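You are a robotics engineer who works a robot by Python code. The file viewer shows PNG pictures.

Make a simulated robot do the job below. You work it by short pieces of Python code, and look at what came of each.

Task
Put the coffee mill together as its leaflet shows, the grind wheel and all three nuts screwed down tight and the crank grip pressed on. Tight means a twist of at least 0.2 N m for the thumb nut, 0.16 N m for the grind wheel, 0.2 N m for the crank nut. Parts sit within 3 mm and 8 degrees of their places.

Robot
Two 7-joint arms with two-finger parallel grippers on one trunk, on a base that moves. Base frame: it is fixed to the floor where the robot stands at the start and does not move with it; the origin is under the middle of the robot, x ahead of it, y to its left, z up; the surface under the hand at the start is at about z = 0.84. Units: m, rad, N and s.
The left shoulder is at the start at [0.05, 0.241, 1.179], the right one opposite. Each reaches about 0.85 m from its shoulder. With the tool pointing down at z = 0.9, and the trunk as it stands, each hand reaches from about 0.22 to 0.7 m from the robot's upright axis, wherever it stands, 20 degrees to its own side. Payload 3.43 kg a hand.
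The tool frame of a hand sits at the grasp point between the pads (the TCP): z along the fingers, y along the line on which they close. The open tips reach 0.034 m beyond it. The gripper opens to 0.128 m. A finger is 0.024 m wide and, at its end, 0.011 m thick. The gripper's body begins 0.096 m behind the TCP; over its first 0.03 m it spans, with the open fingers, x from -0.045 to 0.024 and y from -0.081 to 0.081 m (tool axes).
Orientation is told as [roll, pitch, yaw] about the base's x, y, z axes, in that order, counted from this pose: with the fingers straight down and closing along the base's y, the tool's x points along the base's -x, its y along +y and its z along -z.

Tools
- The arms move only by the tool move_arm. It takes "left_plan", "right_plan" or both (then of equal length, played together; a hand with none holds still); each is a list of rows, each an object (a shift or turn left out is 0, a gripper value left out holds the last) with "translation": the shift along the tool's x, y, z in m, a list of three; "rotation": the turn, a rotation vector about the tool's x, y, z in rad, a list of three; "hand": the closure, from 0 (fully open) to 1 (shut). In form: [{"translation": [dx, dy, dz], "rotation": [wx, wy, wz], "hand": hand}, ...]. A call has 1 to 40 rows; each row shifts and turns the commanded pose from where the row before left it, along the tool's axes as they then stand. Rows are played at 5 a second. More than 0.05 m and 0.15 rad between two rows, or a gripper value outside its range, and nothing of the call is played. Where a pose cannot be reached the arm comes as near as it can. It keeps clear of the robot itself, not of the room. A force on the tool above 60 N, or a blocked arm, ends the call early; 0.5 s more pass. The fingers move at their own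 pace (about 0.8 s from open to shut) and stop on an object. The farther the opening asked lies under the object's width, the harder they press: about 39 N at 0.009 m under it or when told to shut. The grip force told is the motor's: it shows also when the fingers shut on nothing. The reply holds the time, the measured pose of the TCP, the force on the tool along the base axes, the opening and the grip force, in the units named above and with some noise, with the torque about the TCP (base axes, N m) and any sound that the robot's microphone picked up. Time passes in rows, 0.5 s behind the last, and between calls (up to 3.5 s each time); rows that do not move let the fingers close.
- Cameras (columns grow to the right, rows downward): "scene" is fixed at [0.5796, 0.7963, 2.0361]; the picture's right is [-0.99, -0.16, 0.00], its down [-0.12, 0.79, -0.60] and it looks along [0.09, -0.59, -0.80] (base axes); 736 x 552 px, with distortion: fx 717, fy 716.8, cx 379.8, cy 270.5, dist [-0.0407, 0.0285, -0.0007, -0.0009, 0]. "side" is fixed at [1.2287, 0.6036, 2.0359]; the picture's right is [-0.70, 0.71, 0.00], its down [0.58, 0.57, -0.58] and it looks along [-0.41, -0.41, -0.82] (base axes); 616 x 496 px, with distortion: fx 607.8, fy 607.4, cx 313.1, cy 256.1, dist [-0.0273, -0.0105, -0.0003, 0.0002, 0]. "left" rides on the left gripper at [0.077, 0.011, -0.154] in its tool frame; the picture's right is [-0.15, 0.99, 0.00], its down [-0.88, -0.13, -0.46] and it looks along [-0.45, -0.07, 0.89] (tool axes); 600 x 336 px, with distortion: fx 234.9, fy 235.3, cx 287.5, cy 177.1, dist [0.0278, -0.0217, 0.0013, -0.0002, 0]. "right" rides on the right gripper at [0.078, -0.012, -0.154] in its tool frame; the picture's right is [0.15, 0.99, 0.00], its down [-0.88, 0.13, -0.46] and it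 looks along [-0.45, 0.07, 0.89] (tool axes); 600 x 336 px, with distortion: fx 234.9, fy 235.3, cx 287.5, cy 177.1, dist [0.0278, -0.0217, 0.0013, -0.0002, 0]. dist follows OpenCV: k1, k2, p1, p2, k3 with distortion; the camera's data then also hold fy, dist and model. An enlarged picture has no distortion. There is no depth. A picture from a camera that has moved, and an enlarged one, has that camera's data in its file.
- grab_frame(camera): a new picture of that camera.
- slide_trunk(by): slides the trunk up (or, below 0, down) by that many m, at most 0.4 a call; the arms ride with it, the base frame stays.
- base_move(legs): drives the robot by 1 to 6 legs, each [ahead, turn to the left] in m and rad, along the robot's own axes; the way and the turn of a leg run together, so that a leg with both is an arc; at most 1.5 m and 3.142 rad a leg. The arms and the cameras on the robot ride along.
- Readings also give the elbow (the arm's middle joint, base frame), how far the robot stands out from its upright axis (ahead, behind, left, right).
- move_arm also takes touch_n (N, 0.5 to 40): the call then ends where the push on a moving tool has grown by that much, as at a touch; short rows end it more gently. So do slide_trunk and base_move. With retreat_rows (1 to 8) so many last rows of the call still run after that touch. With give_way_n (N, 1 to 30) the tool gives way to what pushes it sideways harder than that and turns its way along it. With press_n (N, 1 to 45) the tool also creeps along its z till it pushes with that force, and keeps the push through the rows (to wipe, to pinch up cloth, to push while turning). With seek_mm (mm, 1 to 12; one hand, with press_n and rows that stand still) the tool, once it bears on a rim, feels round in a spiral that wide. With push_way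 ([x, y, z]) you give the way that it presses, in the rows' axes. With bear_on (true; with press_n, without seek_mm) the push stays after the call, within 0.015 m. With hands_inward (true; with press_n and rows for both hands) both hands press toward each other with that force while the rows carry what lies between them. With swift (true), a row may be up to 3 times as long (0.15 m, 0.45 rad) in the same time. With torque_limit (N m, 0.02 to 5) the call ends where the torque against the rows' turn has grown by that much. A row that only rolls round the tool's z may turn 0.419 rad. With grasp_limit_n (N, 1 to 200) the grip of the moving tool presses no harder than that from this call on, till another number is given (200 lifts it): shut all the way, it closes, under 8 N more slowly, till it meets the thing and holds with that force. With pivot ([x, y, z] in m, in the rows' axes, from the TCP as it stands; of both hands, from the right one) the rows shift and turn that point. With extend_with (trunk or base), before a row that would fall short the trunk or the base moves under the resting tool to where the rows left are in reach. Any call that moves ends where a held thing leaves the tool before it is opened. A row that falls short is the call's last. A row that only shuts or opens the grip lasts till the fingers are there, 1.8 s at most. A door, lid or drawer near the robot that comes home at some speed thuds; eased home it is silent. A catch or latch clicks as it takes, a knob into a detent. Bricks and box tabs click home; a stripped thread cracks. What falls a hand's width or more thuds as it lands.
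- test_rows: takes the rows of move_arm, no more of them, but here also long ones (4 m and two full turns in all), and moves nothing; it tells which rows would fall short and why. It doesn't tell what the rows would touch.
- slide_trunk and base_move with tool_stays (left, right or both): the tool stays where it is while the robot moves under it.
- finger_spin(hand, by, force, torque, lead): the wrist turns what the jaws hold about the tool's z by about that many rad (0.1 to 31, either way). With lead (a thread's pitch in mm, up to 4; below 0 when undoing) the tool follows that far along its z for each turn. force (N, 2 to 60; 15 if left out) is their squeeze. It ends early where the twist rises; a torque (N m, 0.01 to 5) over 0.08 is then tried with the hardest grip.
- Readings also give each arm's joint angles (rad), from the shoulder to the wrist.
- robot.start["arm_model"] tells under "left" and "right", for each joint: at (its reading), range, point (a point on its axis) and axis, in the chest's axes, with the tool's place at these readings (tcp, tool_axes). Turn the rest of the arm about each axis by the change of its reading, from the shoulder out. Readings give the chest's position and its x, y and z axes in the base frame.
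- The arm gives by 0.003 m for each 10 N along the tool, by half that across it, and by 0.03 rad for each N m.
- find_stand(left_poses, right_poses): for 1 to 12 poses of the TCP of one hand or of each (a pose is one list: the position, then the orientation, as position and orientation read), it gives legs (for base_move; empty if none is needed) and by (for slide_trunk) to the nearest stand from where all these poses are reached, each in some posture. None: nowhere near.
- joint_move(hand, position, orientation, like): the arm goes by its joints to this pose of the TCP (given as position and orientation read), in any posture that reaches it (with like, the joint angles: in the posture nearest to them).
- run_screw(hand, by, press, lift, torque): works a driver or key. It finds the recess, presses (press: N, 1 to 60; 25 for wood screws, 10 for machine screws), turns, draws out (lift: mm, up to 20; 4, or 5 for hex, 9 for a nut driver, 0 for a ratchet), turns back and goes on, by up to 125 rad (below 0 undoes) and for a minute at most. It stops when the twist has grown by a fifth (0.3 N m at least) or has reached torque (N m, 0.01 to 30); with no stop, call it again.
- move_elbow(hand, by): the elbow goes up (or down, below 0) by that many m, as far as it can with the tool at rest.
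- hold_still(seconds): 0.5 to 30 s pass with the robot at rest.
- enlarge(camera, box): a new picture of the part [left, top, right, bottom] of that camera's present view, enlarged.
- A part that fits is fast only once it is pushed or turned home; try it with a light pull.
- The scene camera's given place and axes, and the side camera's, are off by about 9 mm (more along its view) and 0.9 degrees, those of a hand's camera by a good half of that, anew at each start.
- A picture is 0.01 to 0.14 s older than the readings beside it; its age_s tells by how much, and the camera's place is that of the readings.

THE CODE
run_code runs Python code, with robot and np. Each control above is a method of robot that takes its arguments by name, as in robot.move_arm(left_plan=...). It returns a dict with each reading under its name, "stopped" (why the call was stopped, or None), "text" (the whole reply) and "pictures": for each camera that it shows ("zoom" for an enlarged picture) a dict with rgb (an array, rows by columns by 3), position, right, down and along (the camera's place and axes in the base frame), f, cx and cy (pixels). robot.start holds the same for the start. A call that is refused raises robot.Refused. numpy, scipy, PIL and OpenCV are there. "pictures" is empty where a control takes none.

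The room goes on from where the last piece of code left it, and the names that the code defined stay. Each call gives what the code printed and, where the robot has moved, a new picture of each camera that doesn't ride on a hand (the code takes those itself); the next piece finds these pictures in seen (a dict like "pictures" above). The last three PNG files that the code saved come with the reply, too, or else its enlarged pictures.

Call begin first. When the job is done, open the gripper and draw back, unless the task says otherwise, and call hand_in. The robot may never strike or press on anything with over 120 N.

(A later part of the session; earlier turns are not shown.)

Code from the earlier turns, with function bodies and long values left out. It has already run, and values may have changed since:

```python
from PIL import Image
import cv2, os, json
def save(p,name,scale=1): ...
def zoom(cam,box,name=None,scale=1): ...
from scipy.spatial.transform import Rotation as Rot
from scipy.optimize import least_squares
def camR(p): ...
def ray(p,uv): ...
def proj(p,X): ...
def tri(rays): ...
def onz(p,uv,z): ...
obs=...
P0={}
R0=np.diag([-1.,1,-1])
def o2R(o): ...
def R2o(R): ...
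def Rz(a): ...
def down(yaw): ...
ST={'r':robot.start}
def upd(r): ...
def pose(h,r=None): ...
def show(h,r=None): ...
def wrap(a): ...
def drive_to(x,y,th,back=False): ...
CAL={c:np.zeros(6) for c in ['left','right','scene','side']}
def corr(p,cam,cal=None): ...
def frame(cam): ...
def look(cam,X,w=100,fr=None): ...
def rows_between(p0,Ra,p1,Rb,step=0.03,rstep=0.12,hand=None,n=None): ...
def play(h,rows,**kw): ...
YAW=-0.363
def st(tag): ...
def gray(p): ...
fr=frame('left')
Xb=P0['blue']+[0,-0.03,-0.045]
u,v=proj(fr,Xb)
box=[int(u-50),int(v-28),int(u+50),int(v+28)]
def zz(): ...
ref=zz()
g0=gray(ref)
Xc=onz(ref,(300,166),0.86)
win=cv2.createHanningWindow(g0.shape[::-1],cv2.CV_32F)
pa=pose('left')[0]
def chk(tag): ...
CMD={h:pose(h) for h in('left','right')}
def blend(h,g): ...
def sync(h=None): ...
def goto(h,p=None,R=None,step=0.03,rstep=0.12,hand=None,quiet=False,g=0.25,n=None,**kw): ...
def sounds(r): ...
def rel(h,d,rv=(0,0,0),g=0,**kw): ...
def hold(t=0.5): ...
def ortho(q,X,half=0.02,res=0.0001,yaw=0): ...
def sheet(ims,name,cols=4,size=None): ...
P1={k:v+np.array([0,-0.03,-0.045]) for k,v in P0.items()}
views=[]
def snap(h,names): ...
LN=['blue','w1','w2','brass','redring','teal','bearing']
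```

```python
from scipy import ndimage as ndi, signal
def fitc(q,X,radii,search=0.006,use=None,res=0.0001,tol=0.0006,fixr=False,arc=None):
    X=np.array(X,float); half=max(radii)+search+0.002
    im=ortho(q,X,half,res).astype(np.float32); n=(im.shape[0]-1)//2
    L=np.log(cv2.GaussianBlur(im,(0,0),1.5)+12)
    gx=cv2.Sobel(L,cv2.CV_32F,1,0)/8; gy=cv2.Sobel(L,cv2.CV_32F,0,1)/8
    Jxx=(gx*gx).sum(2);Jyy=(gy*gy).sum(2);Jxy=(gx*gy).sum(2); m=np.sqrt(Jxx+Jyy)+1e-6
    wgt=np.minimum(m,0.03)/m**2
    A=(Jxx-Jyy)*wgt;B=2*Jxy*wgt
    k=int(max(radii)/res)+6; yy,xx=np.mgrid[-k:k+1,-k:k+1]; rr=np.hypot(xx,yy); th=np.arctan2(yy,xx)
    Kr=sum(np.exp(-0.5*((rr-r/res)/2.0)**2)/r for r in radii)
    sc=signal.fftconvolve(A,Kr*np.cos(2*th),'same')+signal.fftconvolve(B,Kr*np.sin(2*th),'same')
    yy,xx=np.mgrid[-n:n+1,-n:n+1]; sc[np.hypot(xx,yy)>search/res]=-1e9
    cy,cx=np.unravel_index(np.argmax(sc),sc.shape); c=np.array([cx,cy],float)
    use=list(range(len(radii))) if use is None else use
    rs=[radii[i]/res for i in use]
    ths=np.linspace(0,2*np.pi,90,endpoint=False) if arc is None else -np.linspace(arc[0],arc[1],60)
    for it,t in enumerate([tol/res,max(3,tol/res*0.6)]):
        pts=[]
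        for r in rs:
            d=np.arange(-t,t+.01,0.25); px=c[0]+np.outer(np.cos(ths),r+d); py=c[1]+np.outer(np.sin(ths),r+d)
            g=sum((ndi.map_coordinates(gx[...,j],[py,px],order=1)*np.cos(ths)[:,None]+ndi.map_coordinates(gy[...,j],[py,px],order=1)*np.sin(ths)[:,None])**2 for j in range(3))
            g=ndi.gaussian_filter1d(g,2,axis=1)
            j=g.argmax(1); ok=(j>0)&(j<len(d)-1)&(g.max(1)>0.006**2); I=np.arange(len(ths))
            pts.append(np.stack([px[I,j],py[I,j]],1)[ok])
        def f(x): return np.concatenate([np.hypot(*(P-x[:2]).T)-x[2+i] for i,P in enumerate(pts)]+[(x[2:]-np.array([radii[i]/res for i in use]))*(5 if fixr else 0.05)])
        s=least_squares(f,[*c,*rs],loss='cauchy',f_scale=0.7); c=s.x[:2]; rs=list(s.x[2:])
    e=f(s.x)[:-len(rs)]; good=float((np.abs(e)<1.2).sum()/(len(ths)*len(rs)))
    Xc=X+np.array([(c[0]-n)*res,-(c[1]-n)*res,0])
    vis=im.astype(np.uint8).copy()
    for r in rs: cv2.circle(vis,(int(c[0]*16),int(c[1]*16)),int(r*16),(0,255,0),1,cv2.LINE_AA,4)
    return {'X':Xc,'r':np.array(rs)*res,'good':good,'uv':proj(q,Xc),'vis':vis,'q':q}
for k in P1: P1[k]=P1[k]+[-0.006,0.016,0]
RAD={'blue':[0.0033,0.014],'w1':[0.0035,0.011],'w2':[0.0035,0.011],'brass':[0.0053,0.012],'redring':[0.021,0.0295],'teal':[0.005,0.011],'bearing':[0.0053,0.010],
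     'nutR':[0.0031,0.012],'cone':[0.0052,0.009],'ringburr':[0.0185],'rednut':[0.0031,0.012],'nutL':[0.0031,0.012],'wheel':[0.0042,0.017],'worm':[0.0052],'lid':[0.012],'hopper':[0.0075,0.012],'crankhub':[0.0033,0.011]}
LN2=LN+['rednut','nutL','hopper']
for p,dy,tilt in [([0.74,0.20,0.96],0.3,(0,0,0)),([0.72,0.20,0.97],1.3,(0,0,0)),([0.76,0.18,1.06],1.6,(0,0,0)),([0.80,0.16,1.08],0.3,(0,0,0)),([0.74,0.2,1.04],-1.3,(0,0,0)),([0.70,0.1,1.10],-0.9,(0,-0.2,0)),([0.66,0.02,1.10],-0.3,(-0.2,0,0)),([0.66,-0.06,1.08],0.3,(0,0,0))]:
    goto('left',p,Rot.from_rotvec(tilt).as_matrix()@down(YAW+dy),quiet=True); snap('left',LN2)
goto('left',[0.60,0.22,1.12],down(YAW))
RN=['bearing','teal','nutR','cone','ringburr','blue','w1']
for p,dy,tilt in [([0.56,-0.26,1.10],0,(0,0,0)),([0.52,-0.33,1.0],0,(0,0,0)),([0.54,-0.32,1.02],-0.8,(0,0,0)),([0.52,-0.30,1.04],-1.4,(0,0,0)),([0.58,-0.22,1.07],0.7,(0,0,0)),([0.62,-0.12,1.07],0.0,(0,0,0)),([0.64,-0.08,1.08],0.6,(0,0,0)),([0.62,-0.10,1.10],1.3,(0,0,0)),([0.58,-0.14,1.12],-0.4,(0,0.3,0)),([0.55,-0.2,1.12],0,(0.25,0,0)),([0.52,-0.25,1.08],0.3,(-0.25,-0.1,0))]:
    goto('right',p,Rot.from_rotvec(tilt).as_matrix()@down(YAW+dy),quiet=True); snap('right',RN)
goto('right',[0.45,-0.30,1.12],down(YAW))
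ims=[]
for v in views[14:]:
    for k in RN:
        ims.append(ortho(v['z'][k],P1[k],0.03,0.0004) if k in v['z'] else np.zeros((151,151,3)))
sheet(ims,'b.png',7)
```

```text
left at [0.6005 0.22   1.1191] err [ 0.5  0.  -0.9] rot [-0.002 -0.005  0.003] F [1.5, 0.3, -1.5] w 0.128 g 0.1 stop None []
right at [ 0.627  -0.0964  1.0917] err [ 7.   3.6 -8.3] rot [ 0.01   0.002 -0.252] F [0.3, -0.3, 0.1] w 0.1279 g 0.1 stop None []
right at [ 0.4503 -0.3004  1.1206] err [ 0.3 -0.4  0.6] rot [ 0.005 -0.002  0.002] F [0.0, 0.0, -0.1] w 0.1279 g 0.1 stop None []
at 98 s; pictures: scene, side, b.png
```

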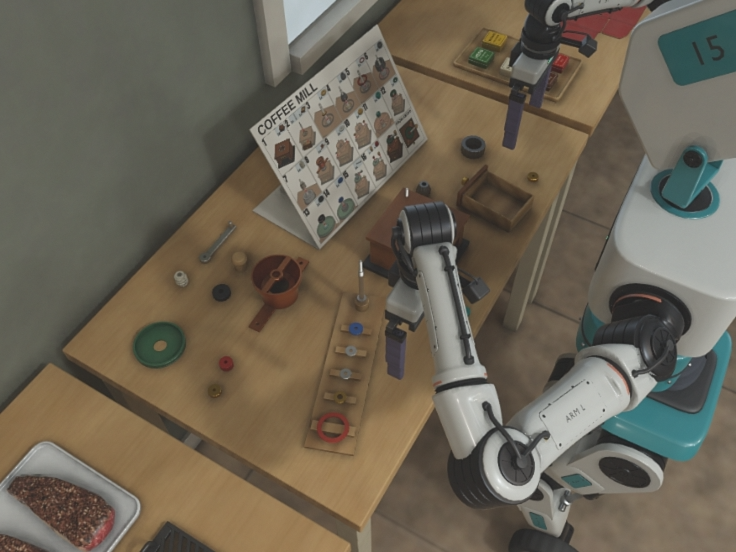

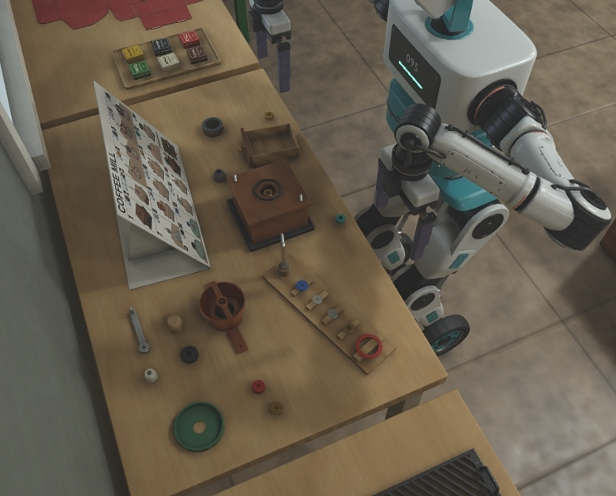

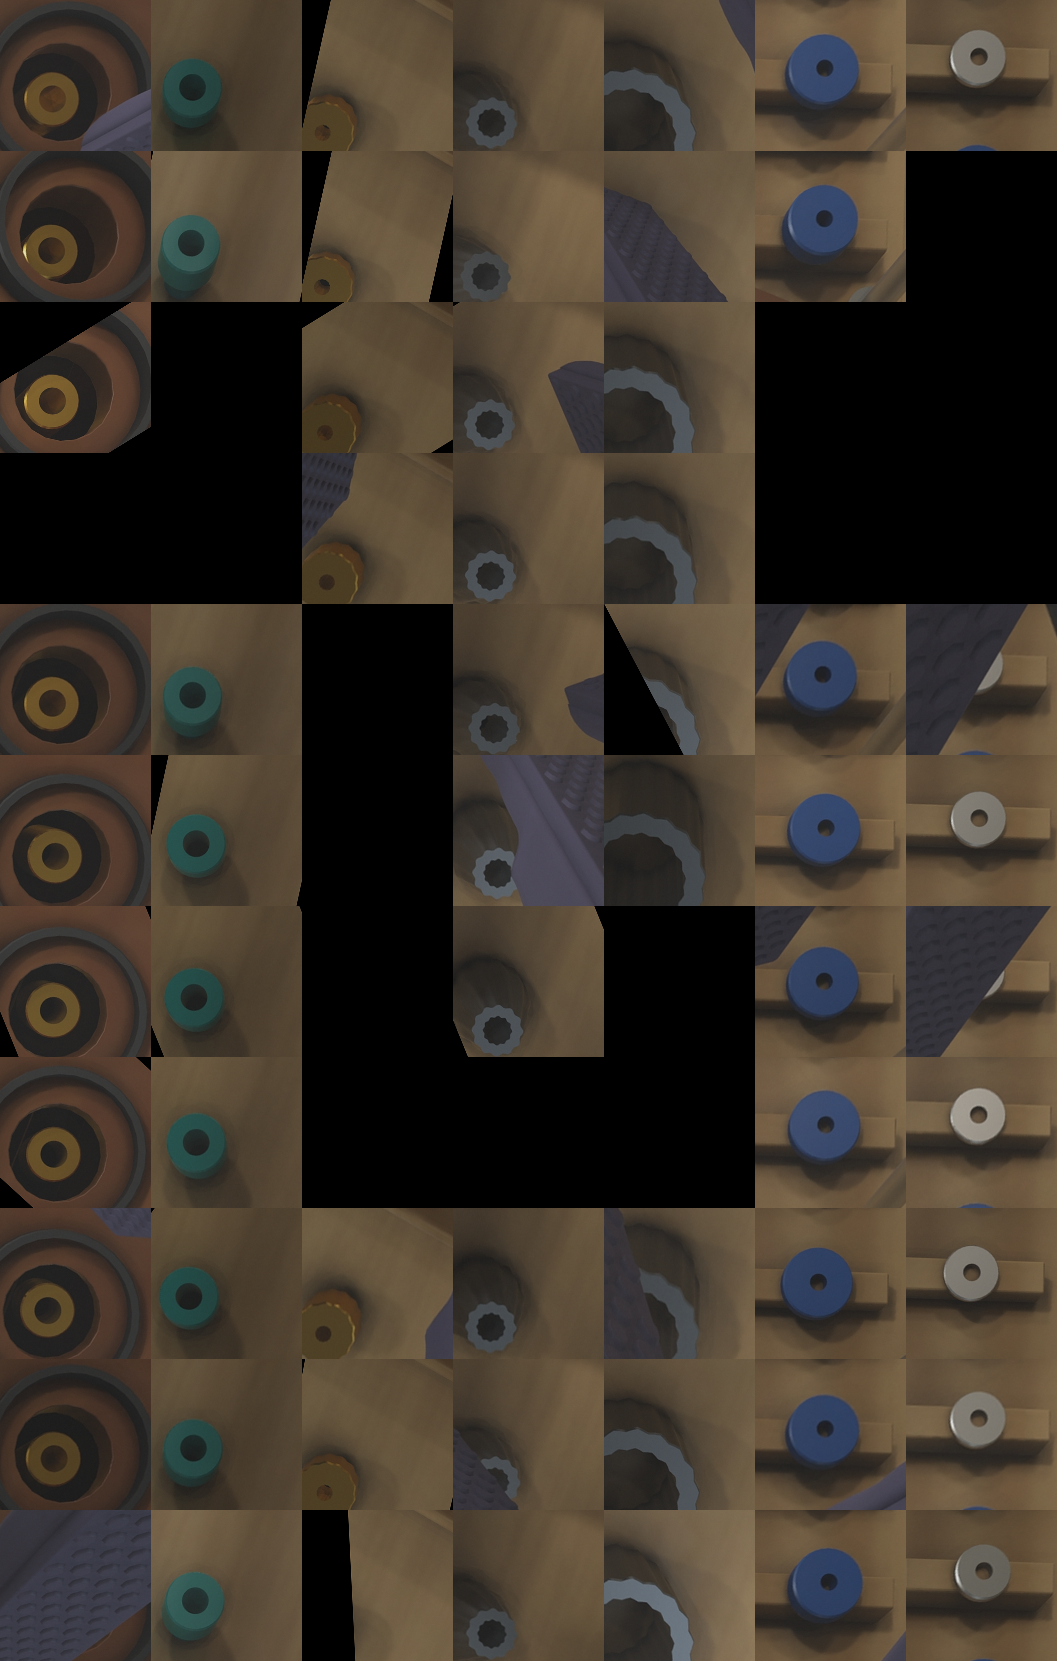

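```python
for k,d in {'bearing':(-0.009,-0.010),'teal':(-0.013,-0.006),'nutR':(-0.021,-0.022),'cone':(-0.015,-0.019),'ringburr':(-0.02,-0.023)}.items(): P1[k]=P1[k]+[*d,0]
OBS=[]
def fitview(vi,search=0.008,thr=0.6):
    v=views[vi];out=[]
    for k,q in v['z'].items():
        if k=='ringburr': continue
        qq=corr({**q['raw'],'rgb':q['rgb']},q['cam'])
        try: f=fitc(qq,P1[k],RAD[k],search=search,use=[0,1] if k=='redring' else [0])
        except Exception as e: continue
        if f['good']>thr and abs(f['r'][0]-RAD[k][0])<0.0005+0.03*RAD[k][0]: out.append((vi,k,q['raw'],f['uv'],f['r'][0],f['good'],f['vis']))
    return out
for vi in range(len(views)): OBS+=fitview(vi)
from collections import Counter
print(Counter(o[1] for o in OBS))
def BA(OBS,cams,prior=True):
    names=sorted(set(o[1] for o in OBS)); vs=sorted(set(o[0] for o in OBS if views[o[0]]['cam'] in('left','right')))
    x0=np.concatenate([np.concatenate([CAL[c] for c in cams]),np.concatenate([P1[k] for k in names]),np.zeros(6*len(vs))])
    nc=6*len(cams);nn=3*len(names)
    pre=[(cams.index(views[o[0]]['cam']),names.index(o[1]),vs.index(o[0]) if o[0] in vs else -1,camR(o[2]),np.array(o[2]['position']),(o[3]-[o[2]['cx'],o[2]['cy']])/o[2]['f'],o[2]['f']) for o in OBS]
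    ci=np.array([p[0] for p in pre]);ni=np.array([p[1] for p in pre]);vi=np.array([p[2] for p in pre]);Rc=np.array([p[3] for p in pre]);Pc=np.array([p[4] for p in pre]);U=np.array([p[5] for p in pre]);F=np.array([p[6] for p in pre])
    def res(x,full=False):
        C=x[:nc].reshape(-1,6)[ci];X=x[nc:nc+nn].reshape(-1,3)[ni];V=np.vstack([x[nc+nn:].reshape(-1,6),np.zeros(6)])[vi]
        pos=Pc+np.einsum('nij,nj->ni',Rc,C[:,3:]);R=Rc@Rot.from_rotvec(C[:,:3]).as_matrix()
        dR=Rot.from_rotvec(V[:,:3]).as_matrix(); piv=Pc+Rc[:,:,2]*0.1725
        pos=piv+np.einsum('nij,nj->ni',dR,pos-piv)+V[:,3:];R=dR@R
        c=np.einsum('nji,nj->ni',R,X-pos);e=(c[:,:2]/c[:,2:]-U)*F[:,None]
        if full: return e
        return np.concatenate([e.ravel()/0.5,(x[nc+nn:].reshape(-1,6)/[.0025,.0025,.0025,.0007,.0007,.0007]).ravel(),(x[:nc].reshape(-1,6)/[.015,.015,.015,.01,.01,.01]).ravel()])
    s=least_squares(res,x0,loss='soft_l1',f_scale=2,x_scale=1e-3)
    cov=np.linalg.inv(s.jac.T@s.jac);sd=np.sqrt(np.diag(cov))
    for i,c in enumerate(cams): CAL[c]=s.x[6*i:6*i+6];print(c,np.round(CAL[c]*1000,2),np.round(sd[6*i:6*i+6]*1000,2))
    for i,k in enumerate(names): P1[k]=s.x[nc+3*i:nc+3*i+3];print(k,P1[k],np.round(sd[nc+3*i:nc+3*i+3]*1000,2),'r',np.round(np.median([o[4] for o in OBS if o[1]==k])*1000,2))
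    e=res(s.x,True);V=s.x[nc+nn:].reshape(-1,6);print('px rms',np.median(np.linalg.norm(e,axis=1)),'max',np.sort(np.linalg.norm(e,axis=1))[-5:],'view sd',np.round(V.std(0)*1000,2))
    return e,dict(zip(vs,V))
e,V=BA(OBS,['left','right'])
```

```text
Counter({'blue': 23, 'w1': 20, 'teal': 16, 'bearing': 16, 'w2': 12, 'brass': 10, 'nutR': 6, 'hopper': 1, 'redring': 1, 'rednut': 1, 'nutL': 1})
code13:31: RuntimeWarning: invalid value encountered in sqrt
  cov=np.linalg.inv(s.jac.T@s.jac);sd=np.sqrt(np.diag(cov))
left [ -0.69   1.35  -5.66  -0.49  -1.24 -10.17] [1.75 1.5  1.43 0.57 0.83 1.18]
right [-4.44  2.65  2.37 -0.04 -1.18 -2.18] [1.65 1.6  1.48 0.62 0.88 1.19]
bearing [ 0.6294 -0.1372  0.9337] [0.35 0.34 1.27] r 5.31
blue [0.7247 0.0728 0.8619] [0.32 0.32 1.3 ] r 3.29
brass [0.7295 0.2229 0.8618] [0.39 0.38 1.37] r 5.35
hopper [0.5182 0.2254 1.2701] [3224659.11 1973979.21 3139500.6 ] r 8.08
nutL [0.9553 0.2416 0.8688] [nan nan nan] r 3.35
nutR [ 0.3876 -0.4004  0.8547] [0.76 0.85 1.98] r 3.14
rednut [1.0314 0.1419 0.7278] [27318400.28 14272269.9  49127789.61] r 3.3
redring [0.741  0.283  0.9791] [ 3525652.53    25755.4  43805631.24] r 21.12
teal [ 0.5181 -0.0009  0.8577] [0.33 0.33 1.31] r 5.26
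w1 [0.7263 0.1229 0.8598] [0.33 0.33 1.32] r 3.42
w2 [0.7279 0.1729 0.8598] [0.35 0.34 1.34] r 3.45
px rms 0.11332936008424518 max [0.2525 0.2586 0.2682 0.2786 0.2945] view sd [0.86 0.76 0.82 0.46 0.42 0.36]
at 98 s; pictures: none, as the robot has not moved
```

```python
good=['bearing','blue','brass','nutR','teal','w1','w2']
OBS=[o for o in OBS if o[1] in good]
for c,j in(('scene',0),('side',1)):
    def f(x): 
        return np.concatenate([proj(corr(obs[k][j][0],c,x),P1[k])-np.array(obs[k][j][1:3])/obs[k][j][3] for k in good]+[x/0.015*0.5])
    s=least_squares(f,np.zeros(6),x_scale=1e-3);CAL[c]=s.x;print(c,s.x,np.abs(s.fun).max())
for k,v in obs.items():
    X,e=tri([ray(corr(p,c),(u/s,w/s)) for (p,u,w,s),c in zip(v,('scene','side'))])
    if k not in good: P1[k]=X
    print(k,X,np.round(e[0]*2000,1))
RAD['cone']=[0.0057,0.0095];RAD['teal']=[0.0053,0.011]
FN=good+['redring','rednut','nutL','wheel','worm','lid','hopper','crankhub','cone']
for c in('scene','side'):
    fr=frame(c);v={'cam':c,'fr':fr,'z':{}}
    for k in FN: v['z'][k]=look(c,P1[k],120 if c=='scene' else 100,fr)
    views.append(v)
sheet([ortho(v['z'][k],P1[k],0.03,0.0003) for v in views[-2:] for k in FN],'b.png',8)
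```

```text
scene [-0.0044  0.0104  0.0078  0.0023 -0.0015 -0.0156] 0.5184207822420929
side [-0.0103 -0.0011 -0.0007  0.0032 -0.001  -0.0034] 0.34207516299268836
ringburr [ 0.5327 -0.4737  0.8672] 0.5
nutR [ 0.3876 -0.4002  0.8548] 0.1
cone [ 0.6347 -0.3266  0.8654] 0.7
studFar [ 0.6629 -0.215   0.9615] 0.3
studNear [ 0.5958 -0.059   0.9625] 0.1
bearing [ 0.6295 -0.137   0.934 ] 0.0
seat [ 0.6292 -0.1367  0.9469] 0.2
teal [ 0.5182 -0.0012  0.8575] 0.4
spindletop [0.7226 0.0121 0.9987] 0.1
boxtopNL [ 0.5864 -0.0353  0.9424] 1.0
boxtopFL [ 0.73   -0.0931  0.9411] 0.8
boxtopFR [ 0.6725 -0.2384  0.9403] 0.2
boxtopNR [ 0.5281 -0.1807  0.9407] 0.2
drawerBL [ 0.4374 -0.2298  0.882 ] 0.7
drawerBR [ 0.3884 -0.3139  0.8785] 0.1
drawerFL [ 0.5552 -0.2883  0.889 ] 0.3
drawerFR [ 0.4984 -0.3861  0.8867] 0.1
blue [0.7247 0.0732 0.8618] 0.3
w1 [0.7264 0.1227 0.8594] 0.3
w2 [0.7279 0.1729 0.8599] 0.2
brass [0.7294 0.2229 0.8617] 0.0
redring [0.7314 0.2826 0.8603] 0.1
rednut [0.9574 0.1799 0.856 ] 0.7
nutL [0.9629 0.24   0.8552] 0.3
wheel [1.0123 0.0197 0.8531] 1.0
worm [1.1011 0.0041 0.8718] 1.2
crankhub [ 1.0715 -0.0619  0.8519] 0.2
crankpin [ 1.0379 -0.1509  0.8667] 0.3
grip [ 0.9902 -0.0536  0.8763] 0.1
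hopper [0.8946 0.0017 0.9109] 0.4
hopperhole [0.9219 0.0817 0.8469] 0.4
lid [1.0981 0.1566 0.844 ] 1.4
leafletcorner [ 0.836  -0.1215  0.8473] 1.2
at 98 s; pictures: b.png
```

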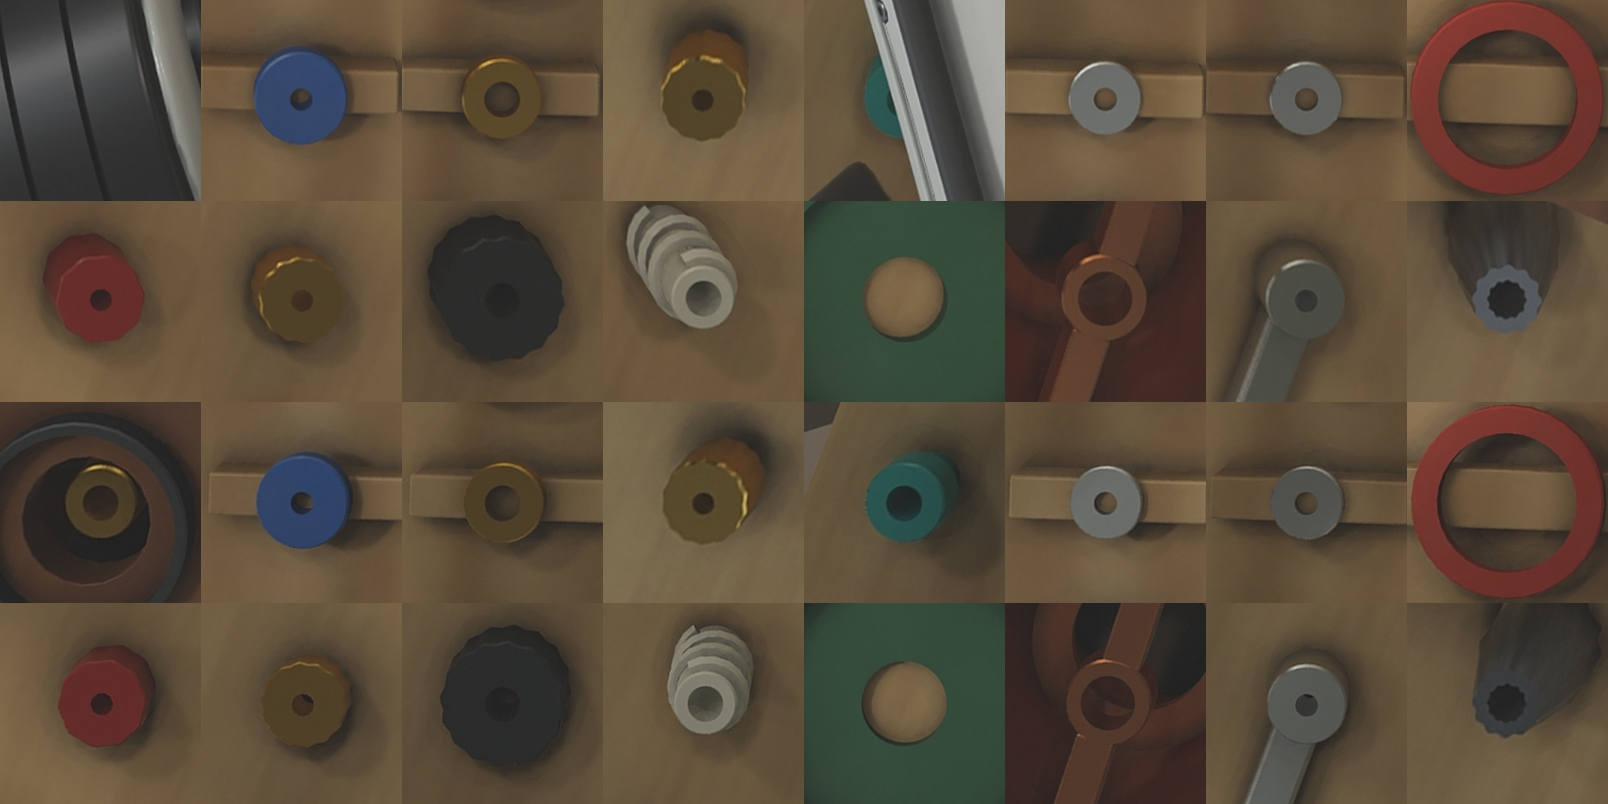

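```python
RAD['hopper']=[0.0081,0.0125];RAD['wheel']=[0.0052,0.019];RAD['worm']=[0.0053,0.0095];RAD['lid']=[0.0125];RAD['rednut']=[0.0032,0.013];RAD['nutL']=[0.0032,0.0125]
OBS=[]
for vi in range(len(views)): OBS+=fitview(vi,search=0.005,thr=0.5)
cnt=Counter(o[1] for o in OBS);print(cnt)
OBS=[o for o in OBS if cnt[o[1]]>=2]
e,V=BA(OBS,['left','right','scene','side'])
for o,ee in zip(OBS,e):
    if np.linalg.norm(ee)>0.8: print(o[0],o[1],ee)
# side view of spindle with left camera
def ortho_v(q,X,hw,z0,z1,res=0.0002,dirn=None):
    d=np.array(X)-q['position'];d[2]=0;d/=np.linalg.norm(d); t=np.array([d[1],-d[0],0]) if dirn is None else np.array(dirn,float)
    a=np.arange(-hw,hw+1e-9,res);z=np.arange(z1,z0-1e-9,-res);aa,zz=np.meshgrid(a,z)
    P=np.array([X[0],X[1],0])+aa.ravel()[:,None]*t+zz.ravel()[:,None]*np.array([0,0,1.])
    uv=proj(q,P).reshape(aa.shape+(2,)).astype(np.float32)
    im=cv2.remap(np.asarray(q['rgb']).astype(np.uint8),uv[...,0],uv[...,1],cv2.INTER_CUBIC)
    for zt in np.arange(np.ceil(z0*100)/100,z1,0.01):
        y=int(round((z1-zt)/res));cv2.line(im,(0,y),(12,y),(255,255,0),1);cv2.putText(im,'%.2f'%zt,(14,y+4),0,0.4,(255,255,0))
    for at in np.arange(-0.1,0.1,0.005):
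        x=int(round((at+hw)/res));cv2.line(im,(x,0),(x,14 if abs(at)<1e-6 else 7),(255,255,0),1)
    return im
Xs=P1['spindletop']
qs=[look(c,[Xs[0],Xs[1],0.925],130) for c in('scene','side')]
sheet([ortho_v(q,Xs,0.025,0.835,1.01) for q in qs],'a.png',2)
```

```text
Counter({'blue': 25, 'w1': 22, 'teal': 18, 'bearing': 18, 'w2': 16, 'brass': 16, 'redring': 11, 'nutR': 8, 'nutL': 7, 'rednut': 7, 'hopper': 6, 'wheel': 2, 'worm': 2, 'lid': 2, 'crankhub': 2})
left [ -0.97   1.59  -5.62  -0.57  -1.33 -10.08] [1.14 1.16 1.3  0.42 0.67 1.13]
right [-4.36  2.3   2.35  0.08 -1.14 -2.15] [1.44 1.45 1.42 0.58 0.81 1.15]
scene [ -3.62   9.55   8.18   3.56  -0.67 -15.34] [1.7  1.26 1.27 1.76 2.51 1.87]
side [-9.99 -1.26 -0.42  3.6  -0.44 -3.26] [1.33 1.6  1.34 2.25 1.99 1.91]
bearing [ 0.6295 -0.1372  0.9337] [0.34 0.33 1.23] r 5.32
blue [0.7247 0.0728 0.8618] [0.31 0.31 1.25] r 3.31
brass [0.7296 0.2229 0.8617] [0.37 0.36 1.28] r 5.32
crankhub [ 1.0716 -0.062   0.8524] [0.62 0.74 1.49] r 3.33
hopper [0.895  0.0013 0.9097] [0.42 0.42 1.27] r 8.1
lid [1.0983 0.1573 0.8445] [0.68 0.68 1.46] r 12.51
nutL [0.9633 0.2397 0.8548] [0.56 0.52 1.31] r 3.25
nutR [ 0.3877 -0.4002  0.8551] [0.68 0.71 1.54] r 3.25
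rednut [0.9577 0.1799 0.8558] [0.52 0.49 1.31] r 3.24
redring [0.7315 0.2829 0.8607] [0.42 0.41 1.29] r 20.96
teal [ 0.5182 -0.0009  0.8576] [0.32 0.31 1.26] r 5.32
w1 [0.7263 0.1228 0.8597] [0.32 0.32 1.26] r 3.43
w2 [0.728  0.1728 0.8597] [0.34 0.34 1.27] r 3.44
wheel [1.0124 0.0198 0.8535] [0.56 0.62 1.42] r 5.22
worm [1.1016 0.004  0.8714] [0.65 0.72 1.47] r 5.28
px rms 0.12425476202622857 max [0.3172 0.3188 0.392  0.6476 0.6666] view sd [0.81 0.9  0.79 0.45 0.44 0.5 ]
at 98 s; pictures: a.png
```

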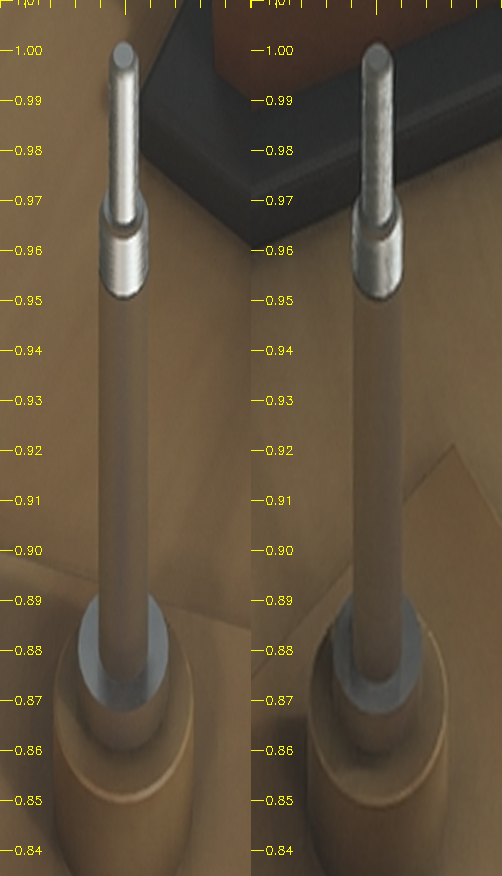

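```python
def grip(h,w,n=1,**kw):
    r=upd(robot.move_arm(**{h+'_plan':[{'hand':float(np.clip(1-w/0.128,0,1))}]*n},**kw)); return r
NOM={}
for h in('left','right'):
    # mean nominal camera pose in tool frame
    Rs=[];ps=[]
    for v in views:
        if v['cam']==h:
            q=next(iter(v['z'].values()));p,R=q['tcp'];Rs.append(R.T@camR(q['raw']));ps.append(R.T@(q['raw']['position']-p))
    NOM[h]=(np.mean(ps,0),Rot.from_matrix(Rs).mean().as_matrix());print(h,NOM[h][0],np.std(ps,0))
def tcp_of(q):
    # tool pose that belongs to picture q
    pn,Rn=NOM[q['cam']];R=camR(q['raw'])@Rn.T;return np.array(q['raw']['position'])-R@pn,R
def totool(q):
    # same picture with camera given in the tool frame
    h=q['cam'];pn,Rn=NOM[h];raw=dict(q['raw']);raw['position']=pn;raw['right'],raw['down'],raw['along']=Rn.T;raw['rgb']=q['rgb'];return corr(raw,h)
def lookt(h,Xt,w=100):
    fr=frame(h);p,R=tcp_of(fr);return look(h,p+R@np.array(Xt,float),w,fr)
def draw(q,pts,col=(0,255,0),scale=2,im=None,line=False):
    if im is None: im=cv2.resize(np.asarray(q['rgb']).astype(np.uint8),None,fx=scale,fy=scale,interpolation=cv2.INTER_CUBIC)
    uv=(np.atleast_2d(proj(q,np.array(pts,float)))+0.5)*scale-0.5
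    if line: cv2.polylines(im,[(uv*16).astype(np.int32)],False,col,1,cv2.LINE_AA,4)
    else:
        for u in uv: cv2.circle(im,tuple((u*16).astype(int).tolist()),40,col,1,cv2.LINE_AA,4)
    return im
ims=[];FT={}
for w in(0.03,0.004):
    for h in('left','right'):
        r=grip(h,w);hold();ww=ST['r'][h+'_width'];print(h,w,ww)
        q=totool(lookt(h,[0,0,0.02],100));FT[h,w]=q
        im=None
        for s in(1,-1): im=draw(q,[[0.012,s*ww/2,0.0],[0.012,s*ww/2,0.034],[-0.012,s*ww/2,0.034],[-0.012,s*ww/2,0.0]],scale=1.5,im=im,line=True)
        ims.append(im)
sheet(ims,'a.png',2)
```

```text
left [ 0.0768  0.0118 -0.1543] [0.0008 0.0011 0.001 ]
right [ 0.0783 -0.0121 -0.1534] [0.0011 0.0008 0.0008]
left 0.03 0.0296
right 0.03 0.0305
left 0.004 0.0032
right 0.004 0.0048
at 105 s; pictures: scene, side, a.png
```

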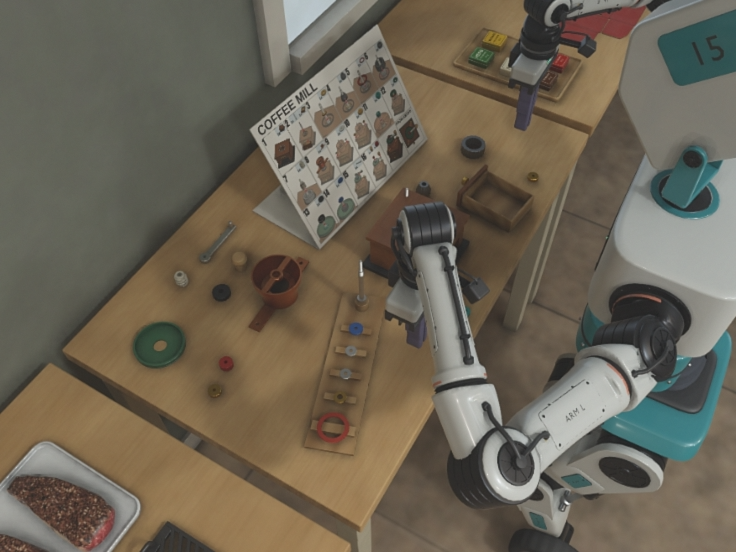

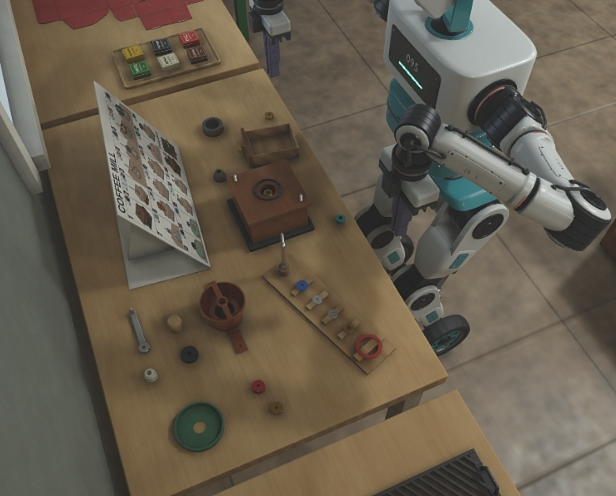

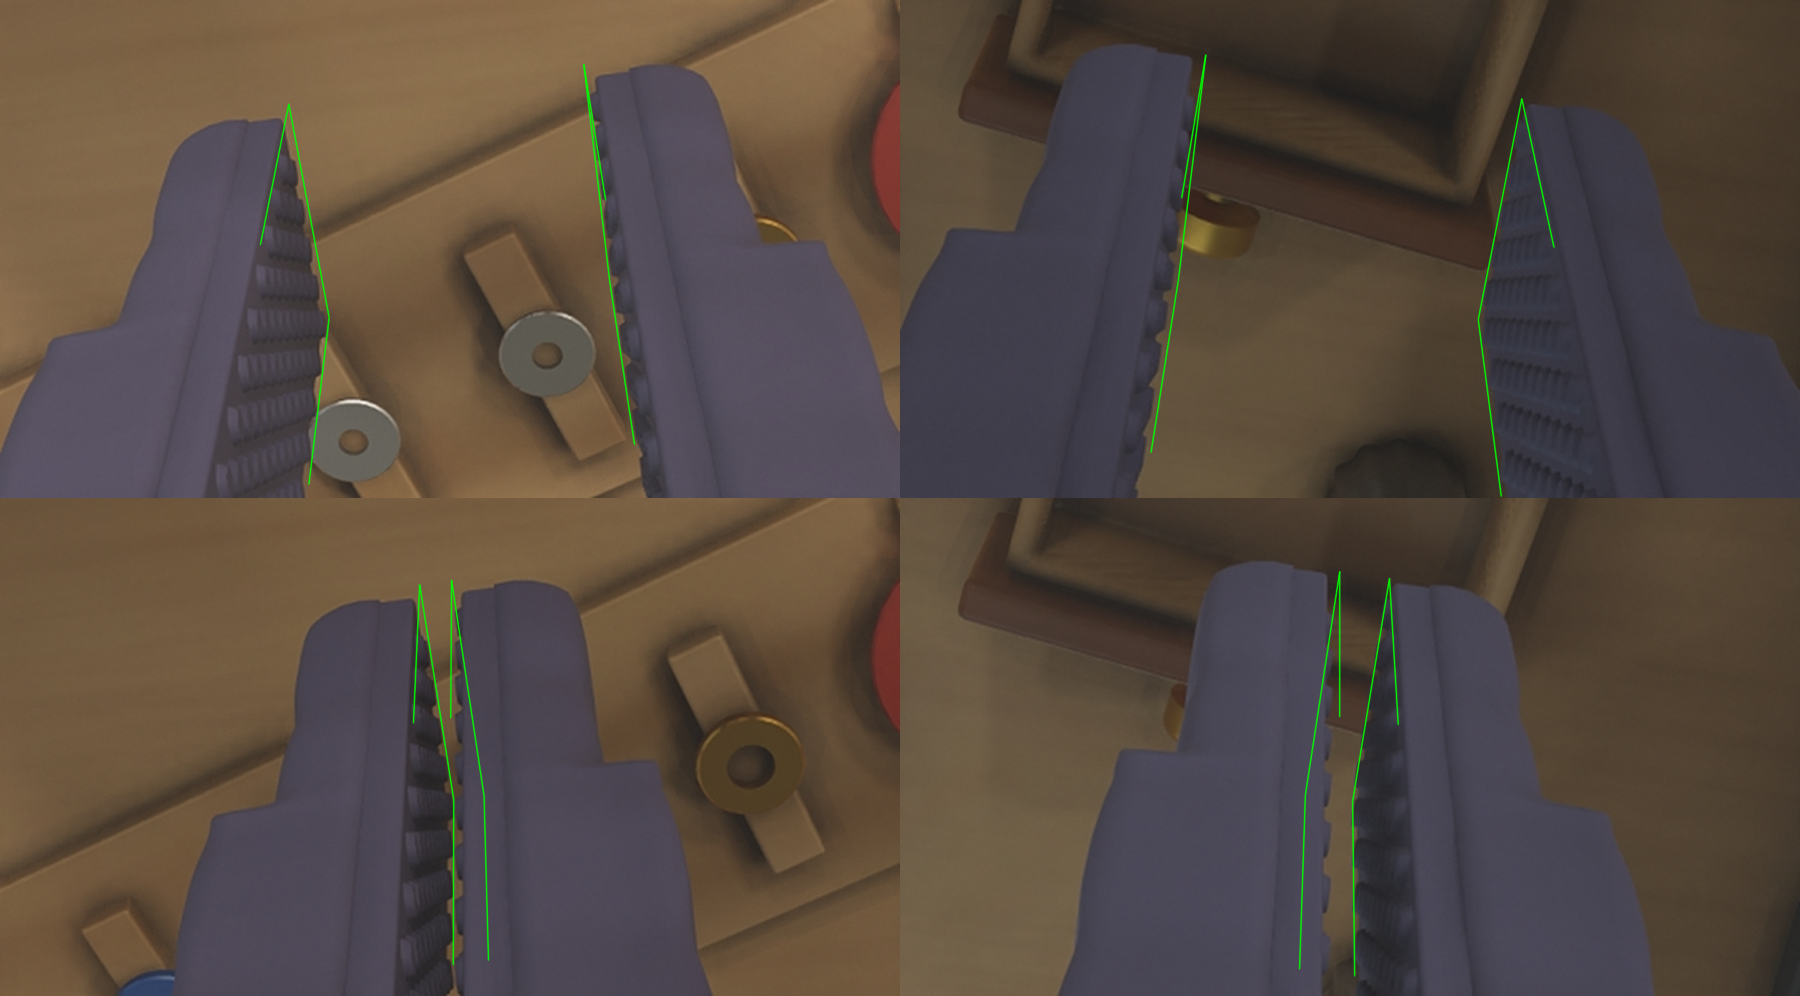

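```python
BY=-0.381
bn=np.array([np.cos(BY),np.sin(BY),0]);bt=np.array([-np.sin(BY),np.cos(BY),0]);Z=np.array([0,0,1.])
BC=np.array([*P1['bearing'][:2],0])
def bx(u,v,z): return BC+u*bn+v*bt+z*Z
goto('left',[0.62,0.24,1.10],down(YAW),quiet=True)
goto('right',bx(-0.16,0,1.08),down(BY),hand=0)
goto('right',bx(-0.16,0,0.91),down(BY));hold()
qo=look('right',bx(-0.07,0,0.88),220);save(qo,'a.png',2)
qo6=[look('right',bx(-0.075,s*0.05,0.87),100) for s in(-1,1)]
sheet([cv2.resize(q['rgb'],None,fx=1.5,fy=1.5,interpolation=cv2.INTER_CUBIC) for q in qo6],'b.png',2)
grip('right',0.004)
goto('right',bx(-0.14,0,0.89),down(BY))
r=rel('right',[0,0,-0.02],step=0.002,touch_n=3);print(r['text'])
rel('right',[0,0,0.03])
```

```text
right at [ 0.4795 -0.0769  1.081 ] err [-1.4  0.8  1. ] rot [-0.005  0.002  0.002] F [-0.7, 0.3, -1.1] w 0.1278 g 0.1 stop None []
right at [ 0.4782 -0.0783  0.9098] err [-2.7 -0.6 -0.2] rot [-0.002  0.003 -0.002] F [0.2, 0.3, 0.9] w 0.1278 g 0.1 stop None []
right at [ 0.4977 -0.0875  0.8883] err [-1.8 -2.4 -1.7] rot [-0.003  0.002 -0.001] F [0.2, 0.2, 0.4] w 0.0054 g 0.1 stop None []
right at [ 0.5    -0.0853  0.8741] err [0.9 0.4 4.5] rot [-0.001 -0.001 -0.001] F [-0.5, 0.3, 0.3] w 0.0054 g 0.1 stop stopped in row 10 (right hand): the force on the tool changed by as much as was asked; the commanded pose now lies on the row's line, as far along as the tool got []
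clock: 114.4
left_position: [0.6204, 0.2395, 1.1]
left_orientation: [0.002, -0.001, -0.361]
left_contact_force: [0.7, 0.5, 0.1]
left_torque: [0.01, -0.05, 0.01]
left_width: 0.0032
left_finger_force: 0.0
left_joint angles: [2.183, 1.265, -1.742, 2.005, 1.918, -1.866, 0.771]
left_elbow: [0.483, 0.4899, 1.2399]
right_position: [0.5, -0.0853, 0.8741]
right_orientation: [-0.002, -0.001, -0.382]
right_contact_force: [-0.5, 0.3, 0.3]
right_torque: [-0.02, -0.01, 0.01]
right_width: 0.0054
right_finger_force: 0.1
right_joint angles: [1.82, 0.147, -2.049, 1.848, -1.431, 1.089, -1.508]
right_elbow: [0.3962, -0.3335, 1.249]
right joints allow a turn about the tool's z of: [4.887, -1.396]
trunk travel left (down, up): [-0.351, 0.05]
robot x, y, heading: [0.1616, 0.0425, -0.361]
stands out: [0.416, 0.28, 0.595, 0.331]
chest position: [0.1614, 0.0441, 1.179]
chest axes: [[0.937, -0.3494, 0.0], [0.3494, 0.937, 0.0], [0.0, 0.0, 1.0]]
stopped in row 10 (right hand): the force on the tool changed by as much as was asked; the commanded pose now lies on the row's line, as far along as the tool got
right at [ 0.501  -0.0849  0.9039] err [ 1.   0.4 -0.2] rot [0.    0.001 0.   ] F [-0.3, 0.3, 0.3] w 0.0054 g 0.1 stop None []
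at 115 s; pictures: scene, side, a.png, b.png
```

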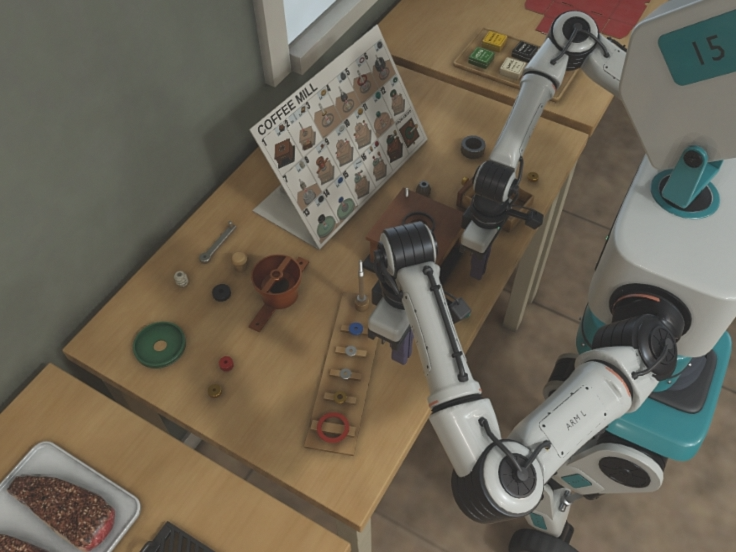

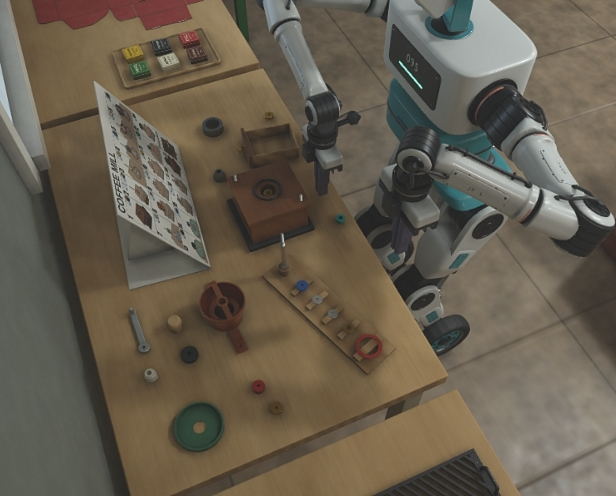

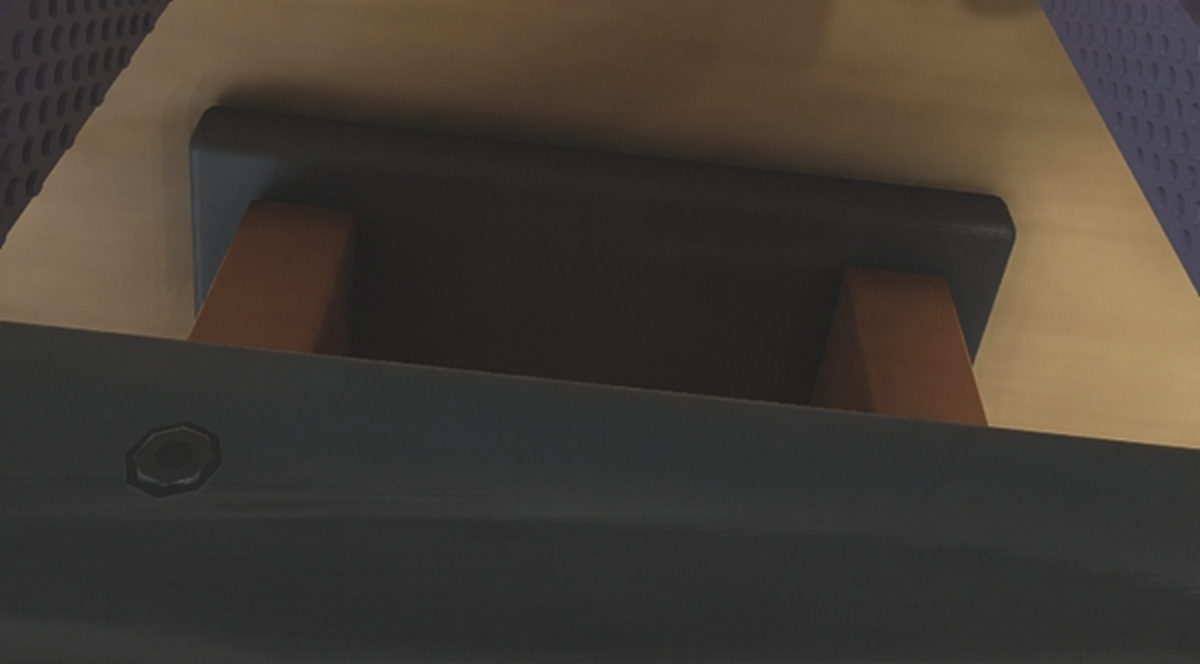

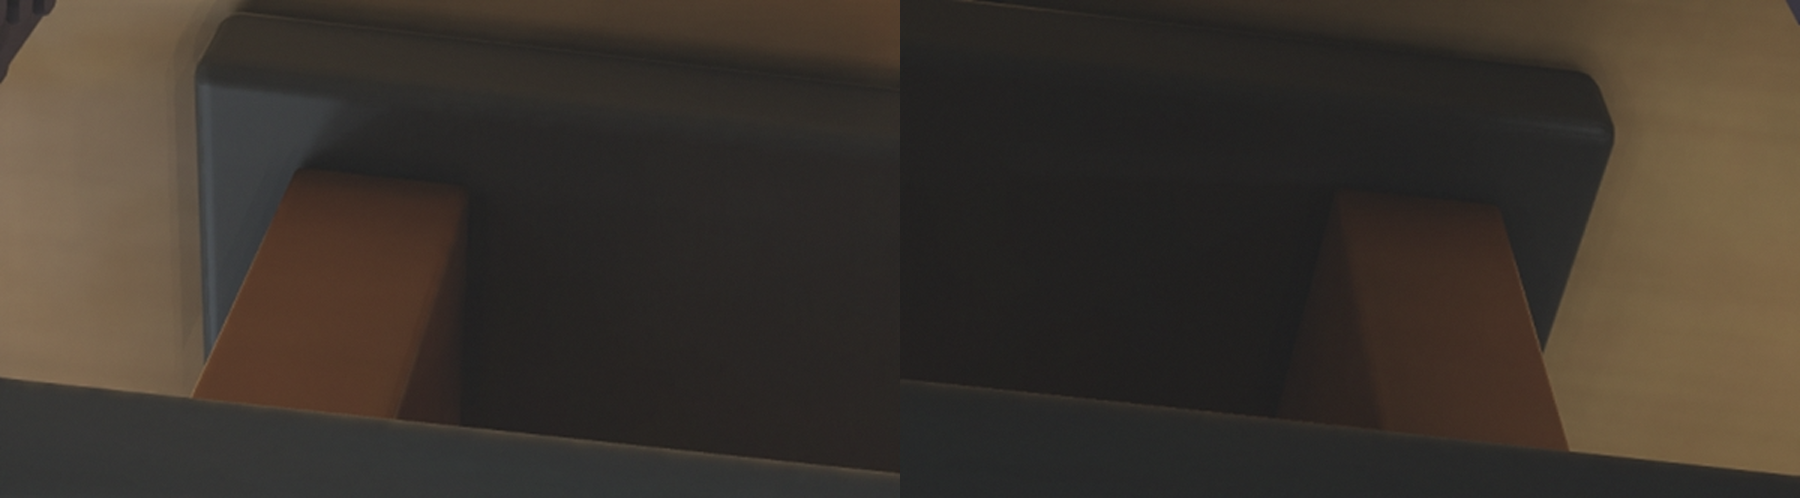

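```python
def tiltR(yaw,a): return Rz(yaw)@Rot.from_rotvec([0,-a,0]).as_matrix()@R0   # fingers lean forward by a
goto('right',bx(-0.15,0,0.95),tiltR(BY,0.5),hand=0);hold()
qo2=look('right',bx(-0.07,0,0.885),200)
def ortho_p(q,X,ex,ey,hx,hy,res=0.0002,gain=1.0,tick=0.01):
    a=np.arange(-hx,hx+1e-9,res);b=np.arange(hy,-hy-1e-9,-res);aa,bb=np.meshgrid(a,b)
    P=np.array(X)+aa.ravel()[:,None]*ex+bb.ravel()[:,None]*ey
    uv=proj(q,P).reshape(aa.shape+(2,)).astype(np.float32)
    im=cv2.remap(np.asarray(q['rgb']).astype(np.uint8),uv[...,0],uv[...,1],cv2.INTER_CUBIC)
    im=np.clip(im*float(gain),0,255).astype(np.uint8)
    for t in np.arange(-30,31)*tick:
        x=int(round((t+hx)/res));y=int(round((hy-t)/res))
        cv2.line(im,(x,0),(x,10),(255,255,0),1);cv2.putText(im,'%d'%round(t*1000),(x-8,22),0,0.35,(255,255,0))
        cv2.line(im,(0,y),(10,y),(255,255,0),1);cv2.putText(im,'%d'%round(t*1000),(12,y+4),0,0.35,(255,255,0))
    return im
Image.fromarray(ortho_p(qo2,bx(-0.072,0,0.89),-bt,Z,0.10,0.065,0.00015,gain=1.8)).save('a.png')
goto('right',bx(-0.15,0,1.03),down(BY),quiet=True)
DC=(P1['drawerBL']+P1['drawerBR']+P1['drawerFL']+P1['drawerFR'])/4;DY=-0.521
dn=np.array([np.cos(DY),np.sin(DY),0]);dt=np.array([-np.sin(DY),np.cos(DY),0])
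goto('right',[*(DC+0.09*dn)[:2],1.02],down(DY));hold()
qd=look('right',DC,230)
Image.fromarray(ortho_p(qd,[*DC[:2],0.880],dn,dt,0.10,0.07,0.00015,gain=1.5)).save('b.png')
# table height by wood grain
def ncc(a,b):
    a=cv2.GaussianBlur(a,(0,0),1.5)-cv2.GaussianBlur(a,(0,0),8);b=cv2.GaussianBlur(b,(0,0),1.5)-cv2.GaussianBlur(b,(0,0),8);a=a[15:-15,15:-15];b=b[15:-15,15:-15]
    return float((a*b).sum()/np.sqrt((a*a).sum()*(b*b).sum()))
for Xw in([0.86,0.2],[0.46,-0.45],[0.85,0.28]):
    qq=[look(c,[*Xw,0.842],120) for c in('scene','side')]
    zs=np.arange(0.836,0.849,0.0005);sc=[ncc(*[cv2.cvtColor(ortho(q,np.array([*Xw,z]),0.035,0.0003),cv2.COLOR_RGB2GRAY).astype(np.float32) for q in qq]) for z in zs]
    print(Xw,zs[np.argmax(sc)],max(sc))
```

```text
right at [ 0.4885 -0.08    0.9507] err [-1.7  1.4  0.7] rot [-0.001 -0.006 -0.002] F [-0.7, -0.2, 0.1] w 0.1279 g 0.1 stop None []
right at [ 0.5478 -0.349   1.0162] err [-0.1  0.3 -3.8] rot [0.001 0.005 0.003] F [0.3, 0.4, 0.4] w 0.1279 g 0.0 stop None []
[0.86, 0.2] 0.8419999999999993 0.7757691144943237
[0.46, -0.45] 0.8434999999999991 0.08511636406183243
[0.85, 0.28] 0.8414999999999994 0.8449845314025879
at 121 s; pictures: scene, side, a.png, b.png
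```

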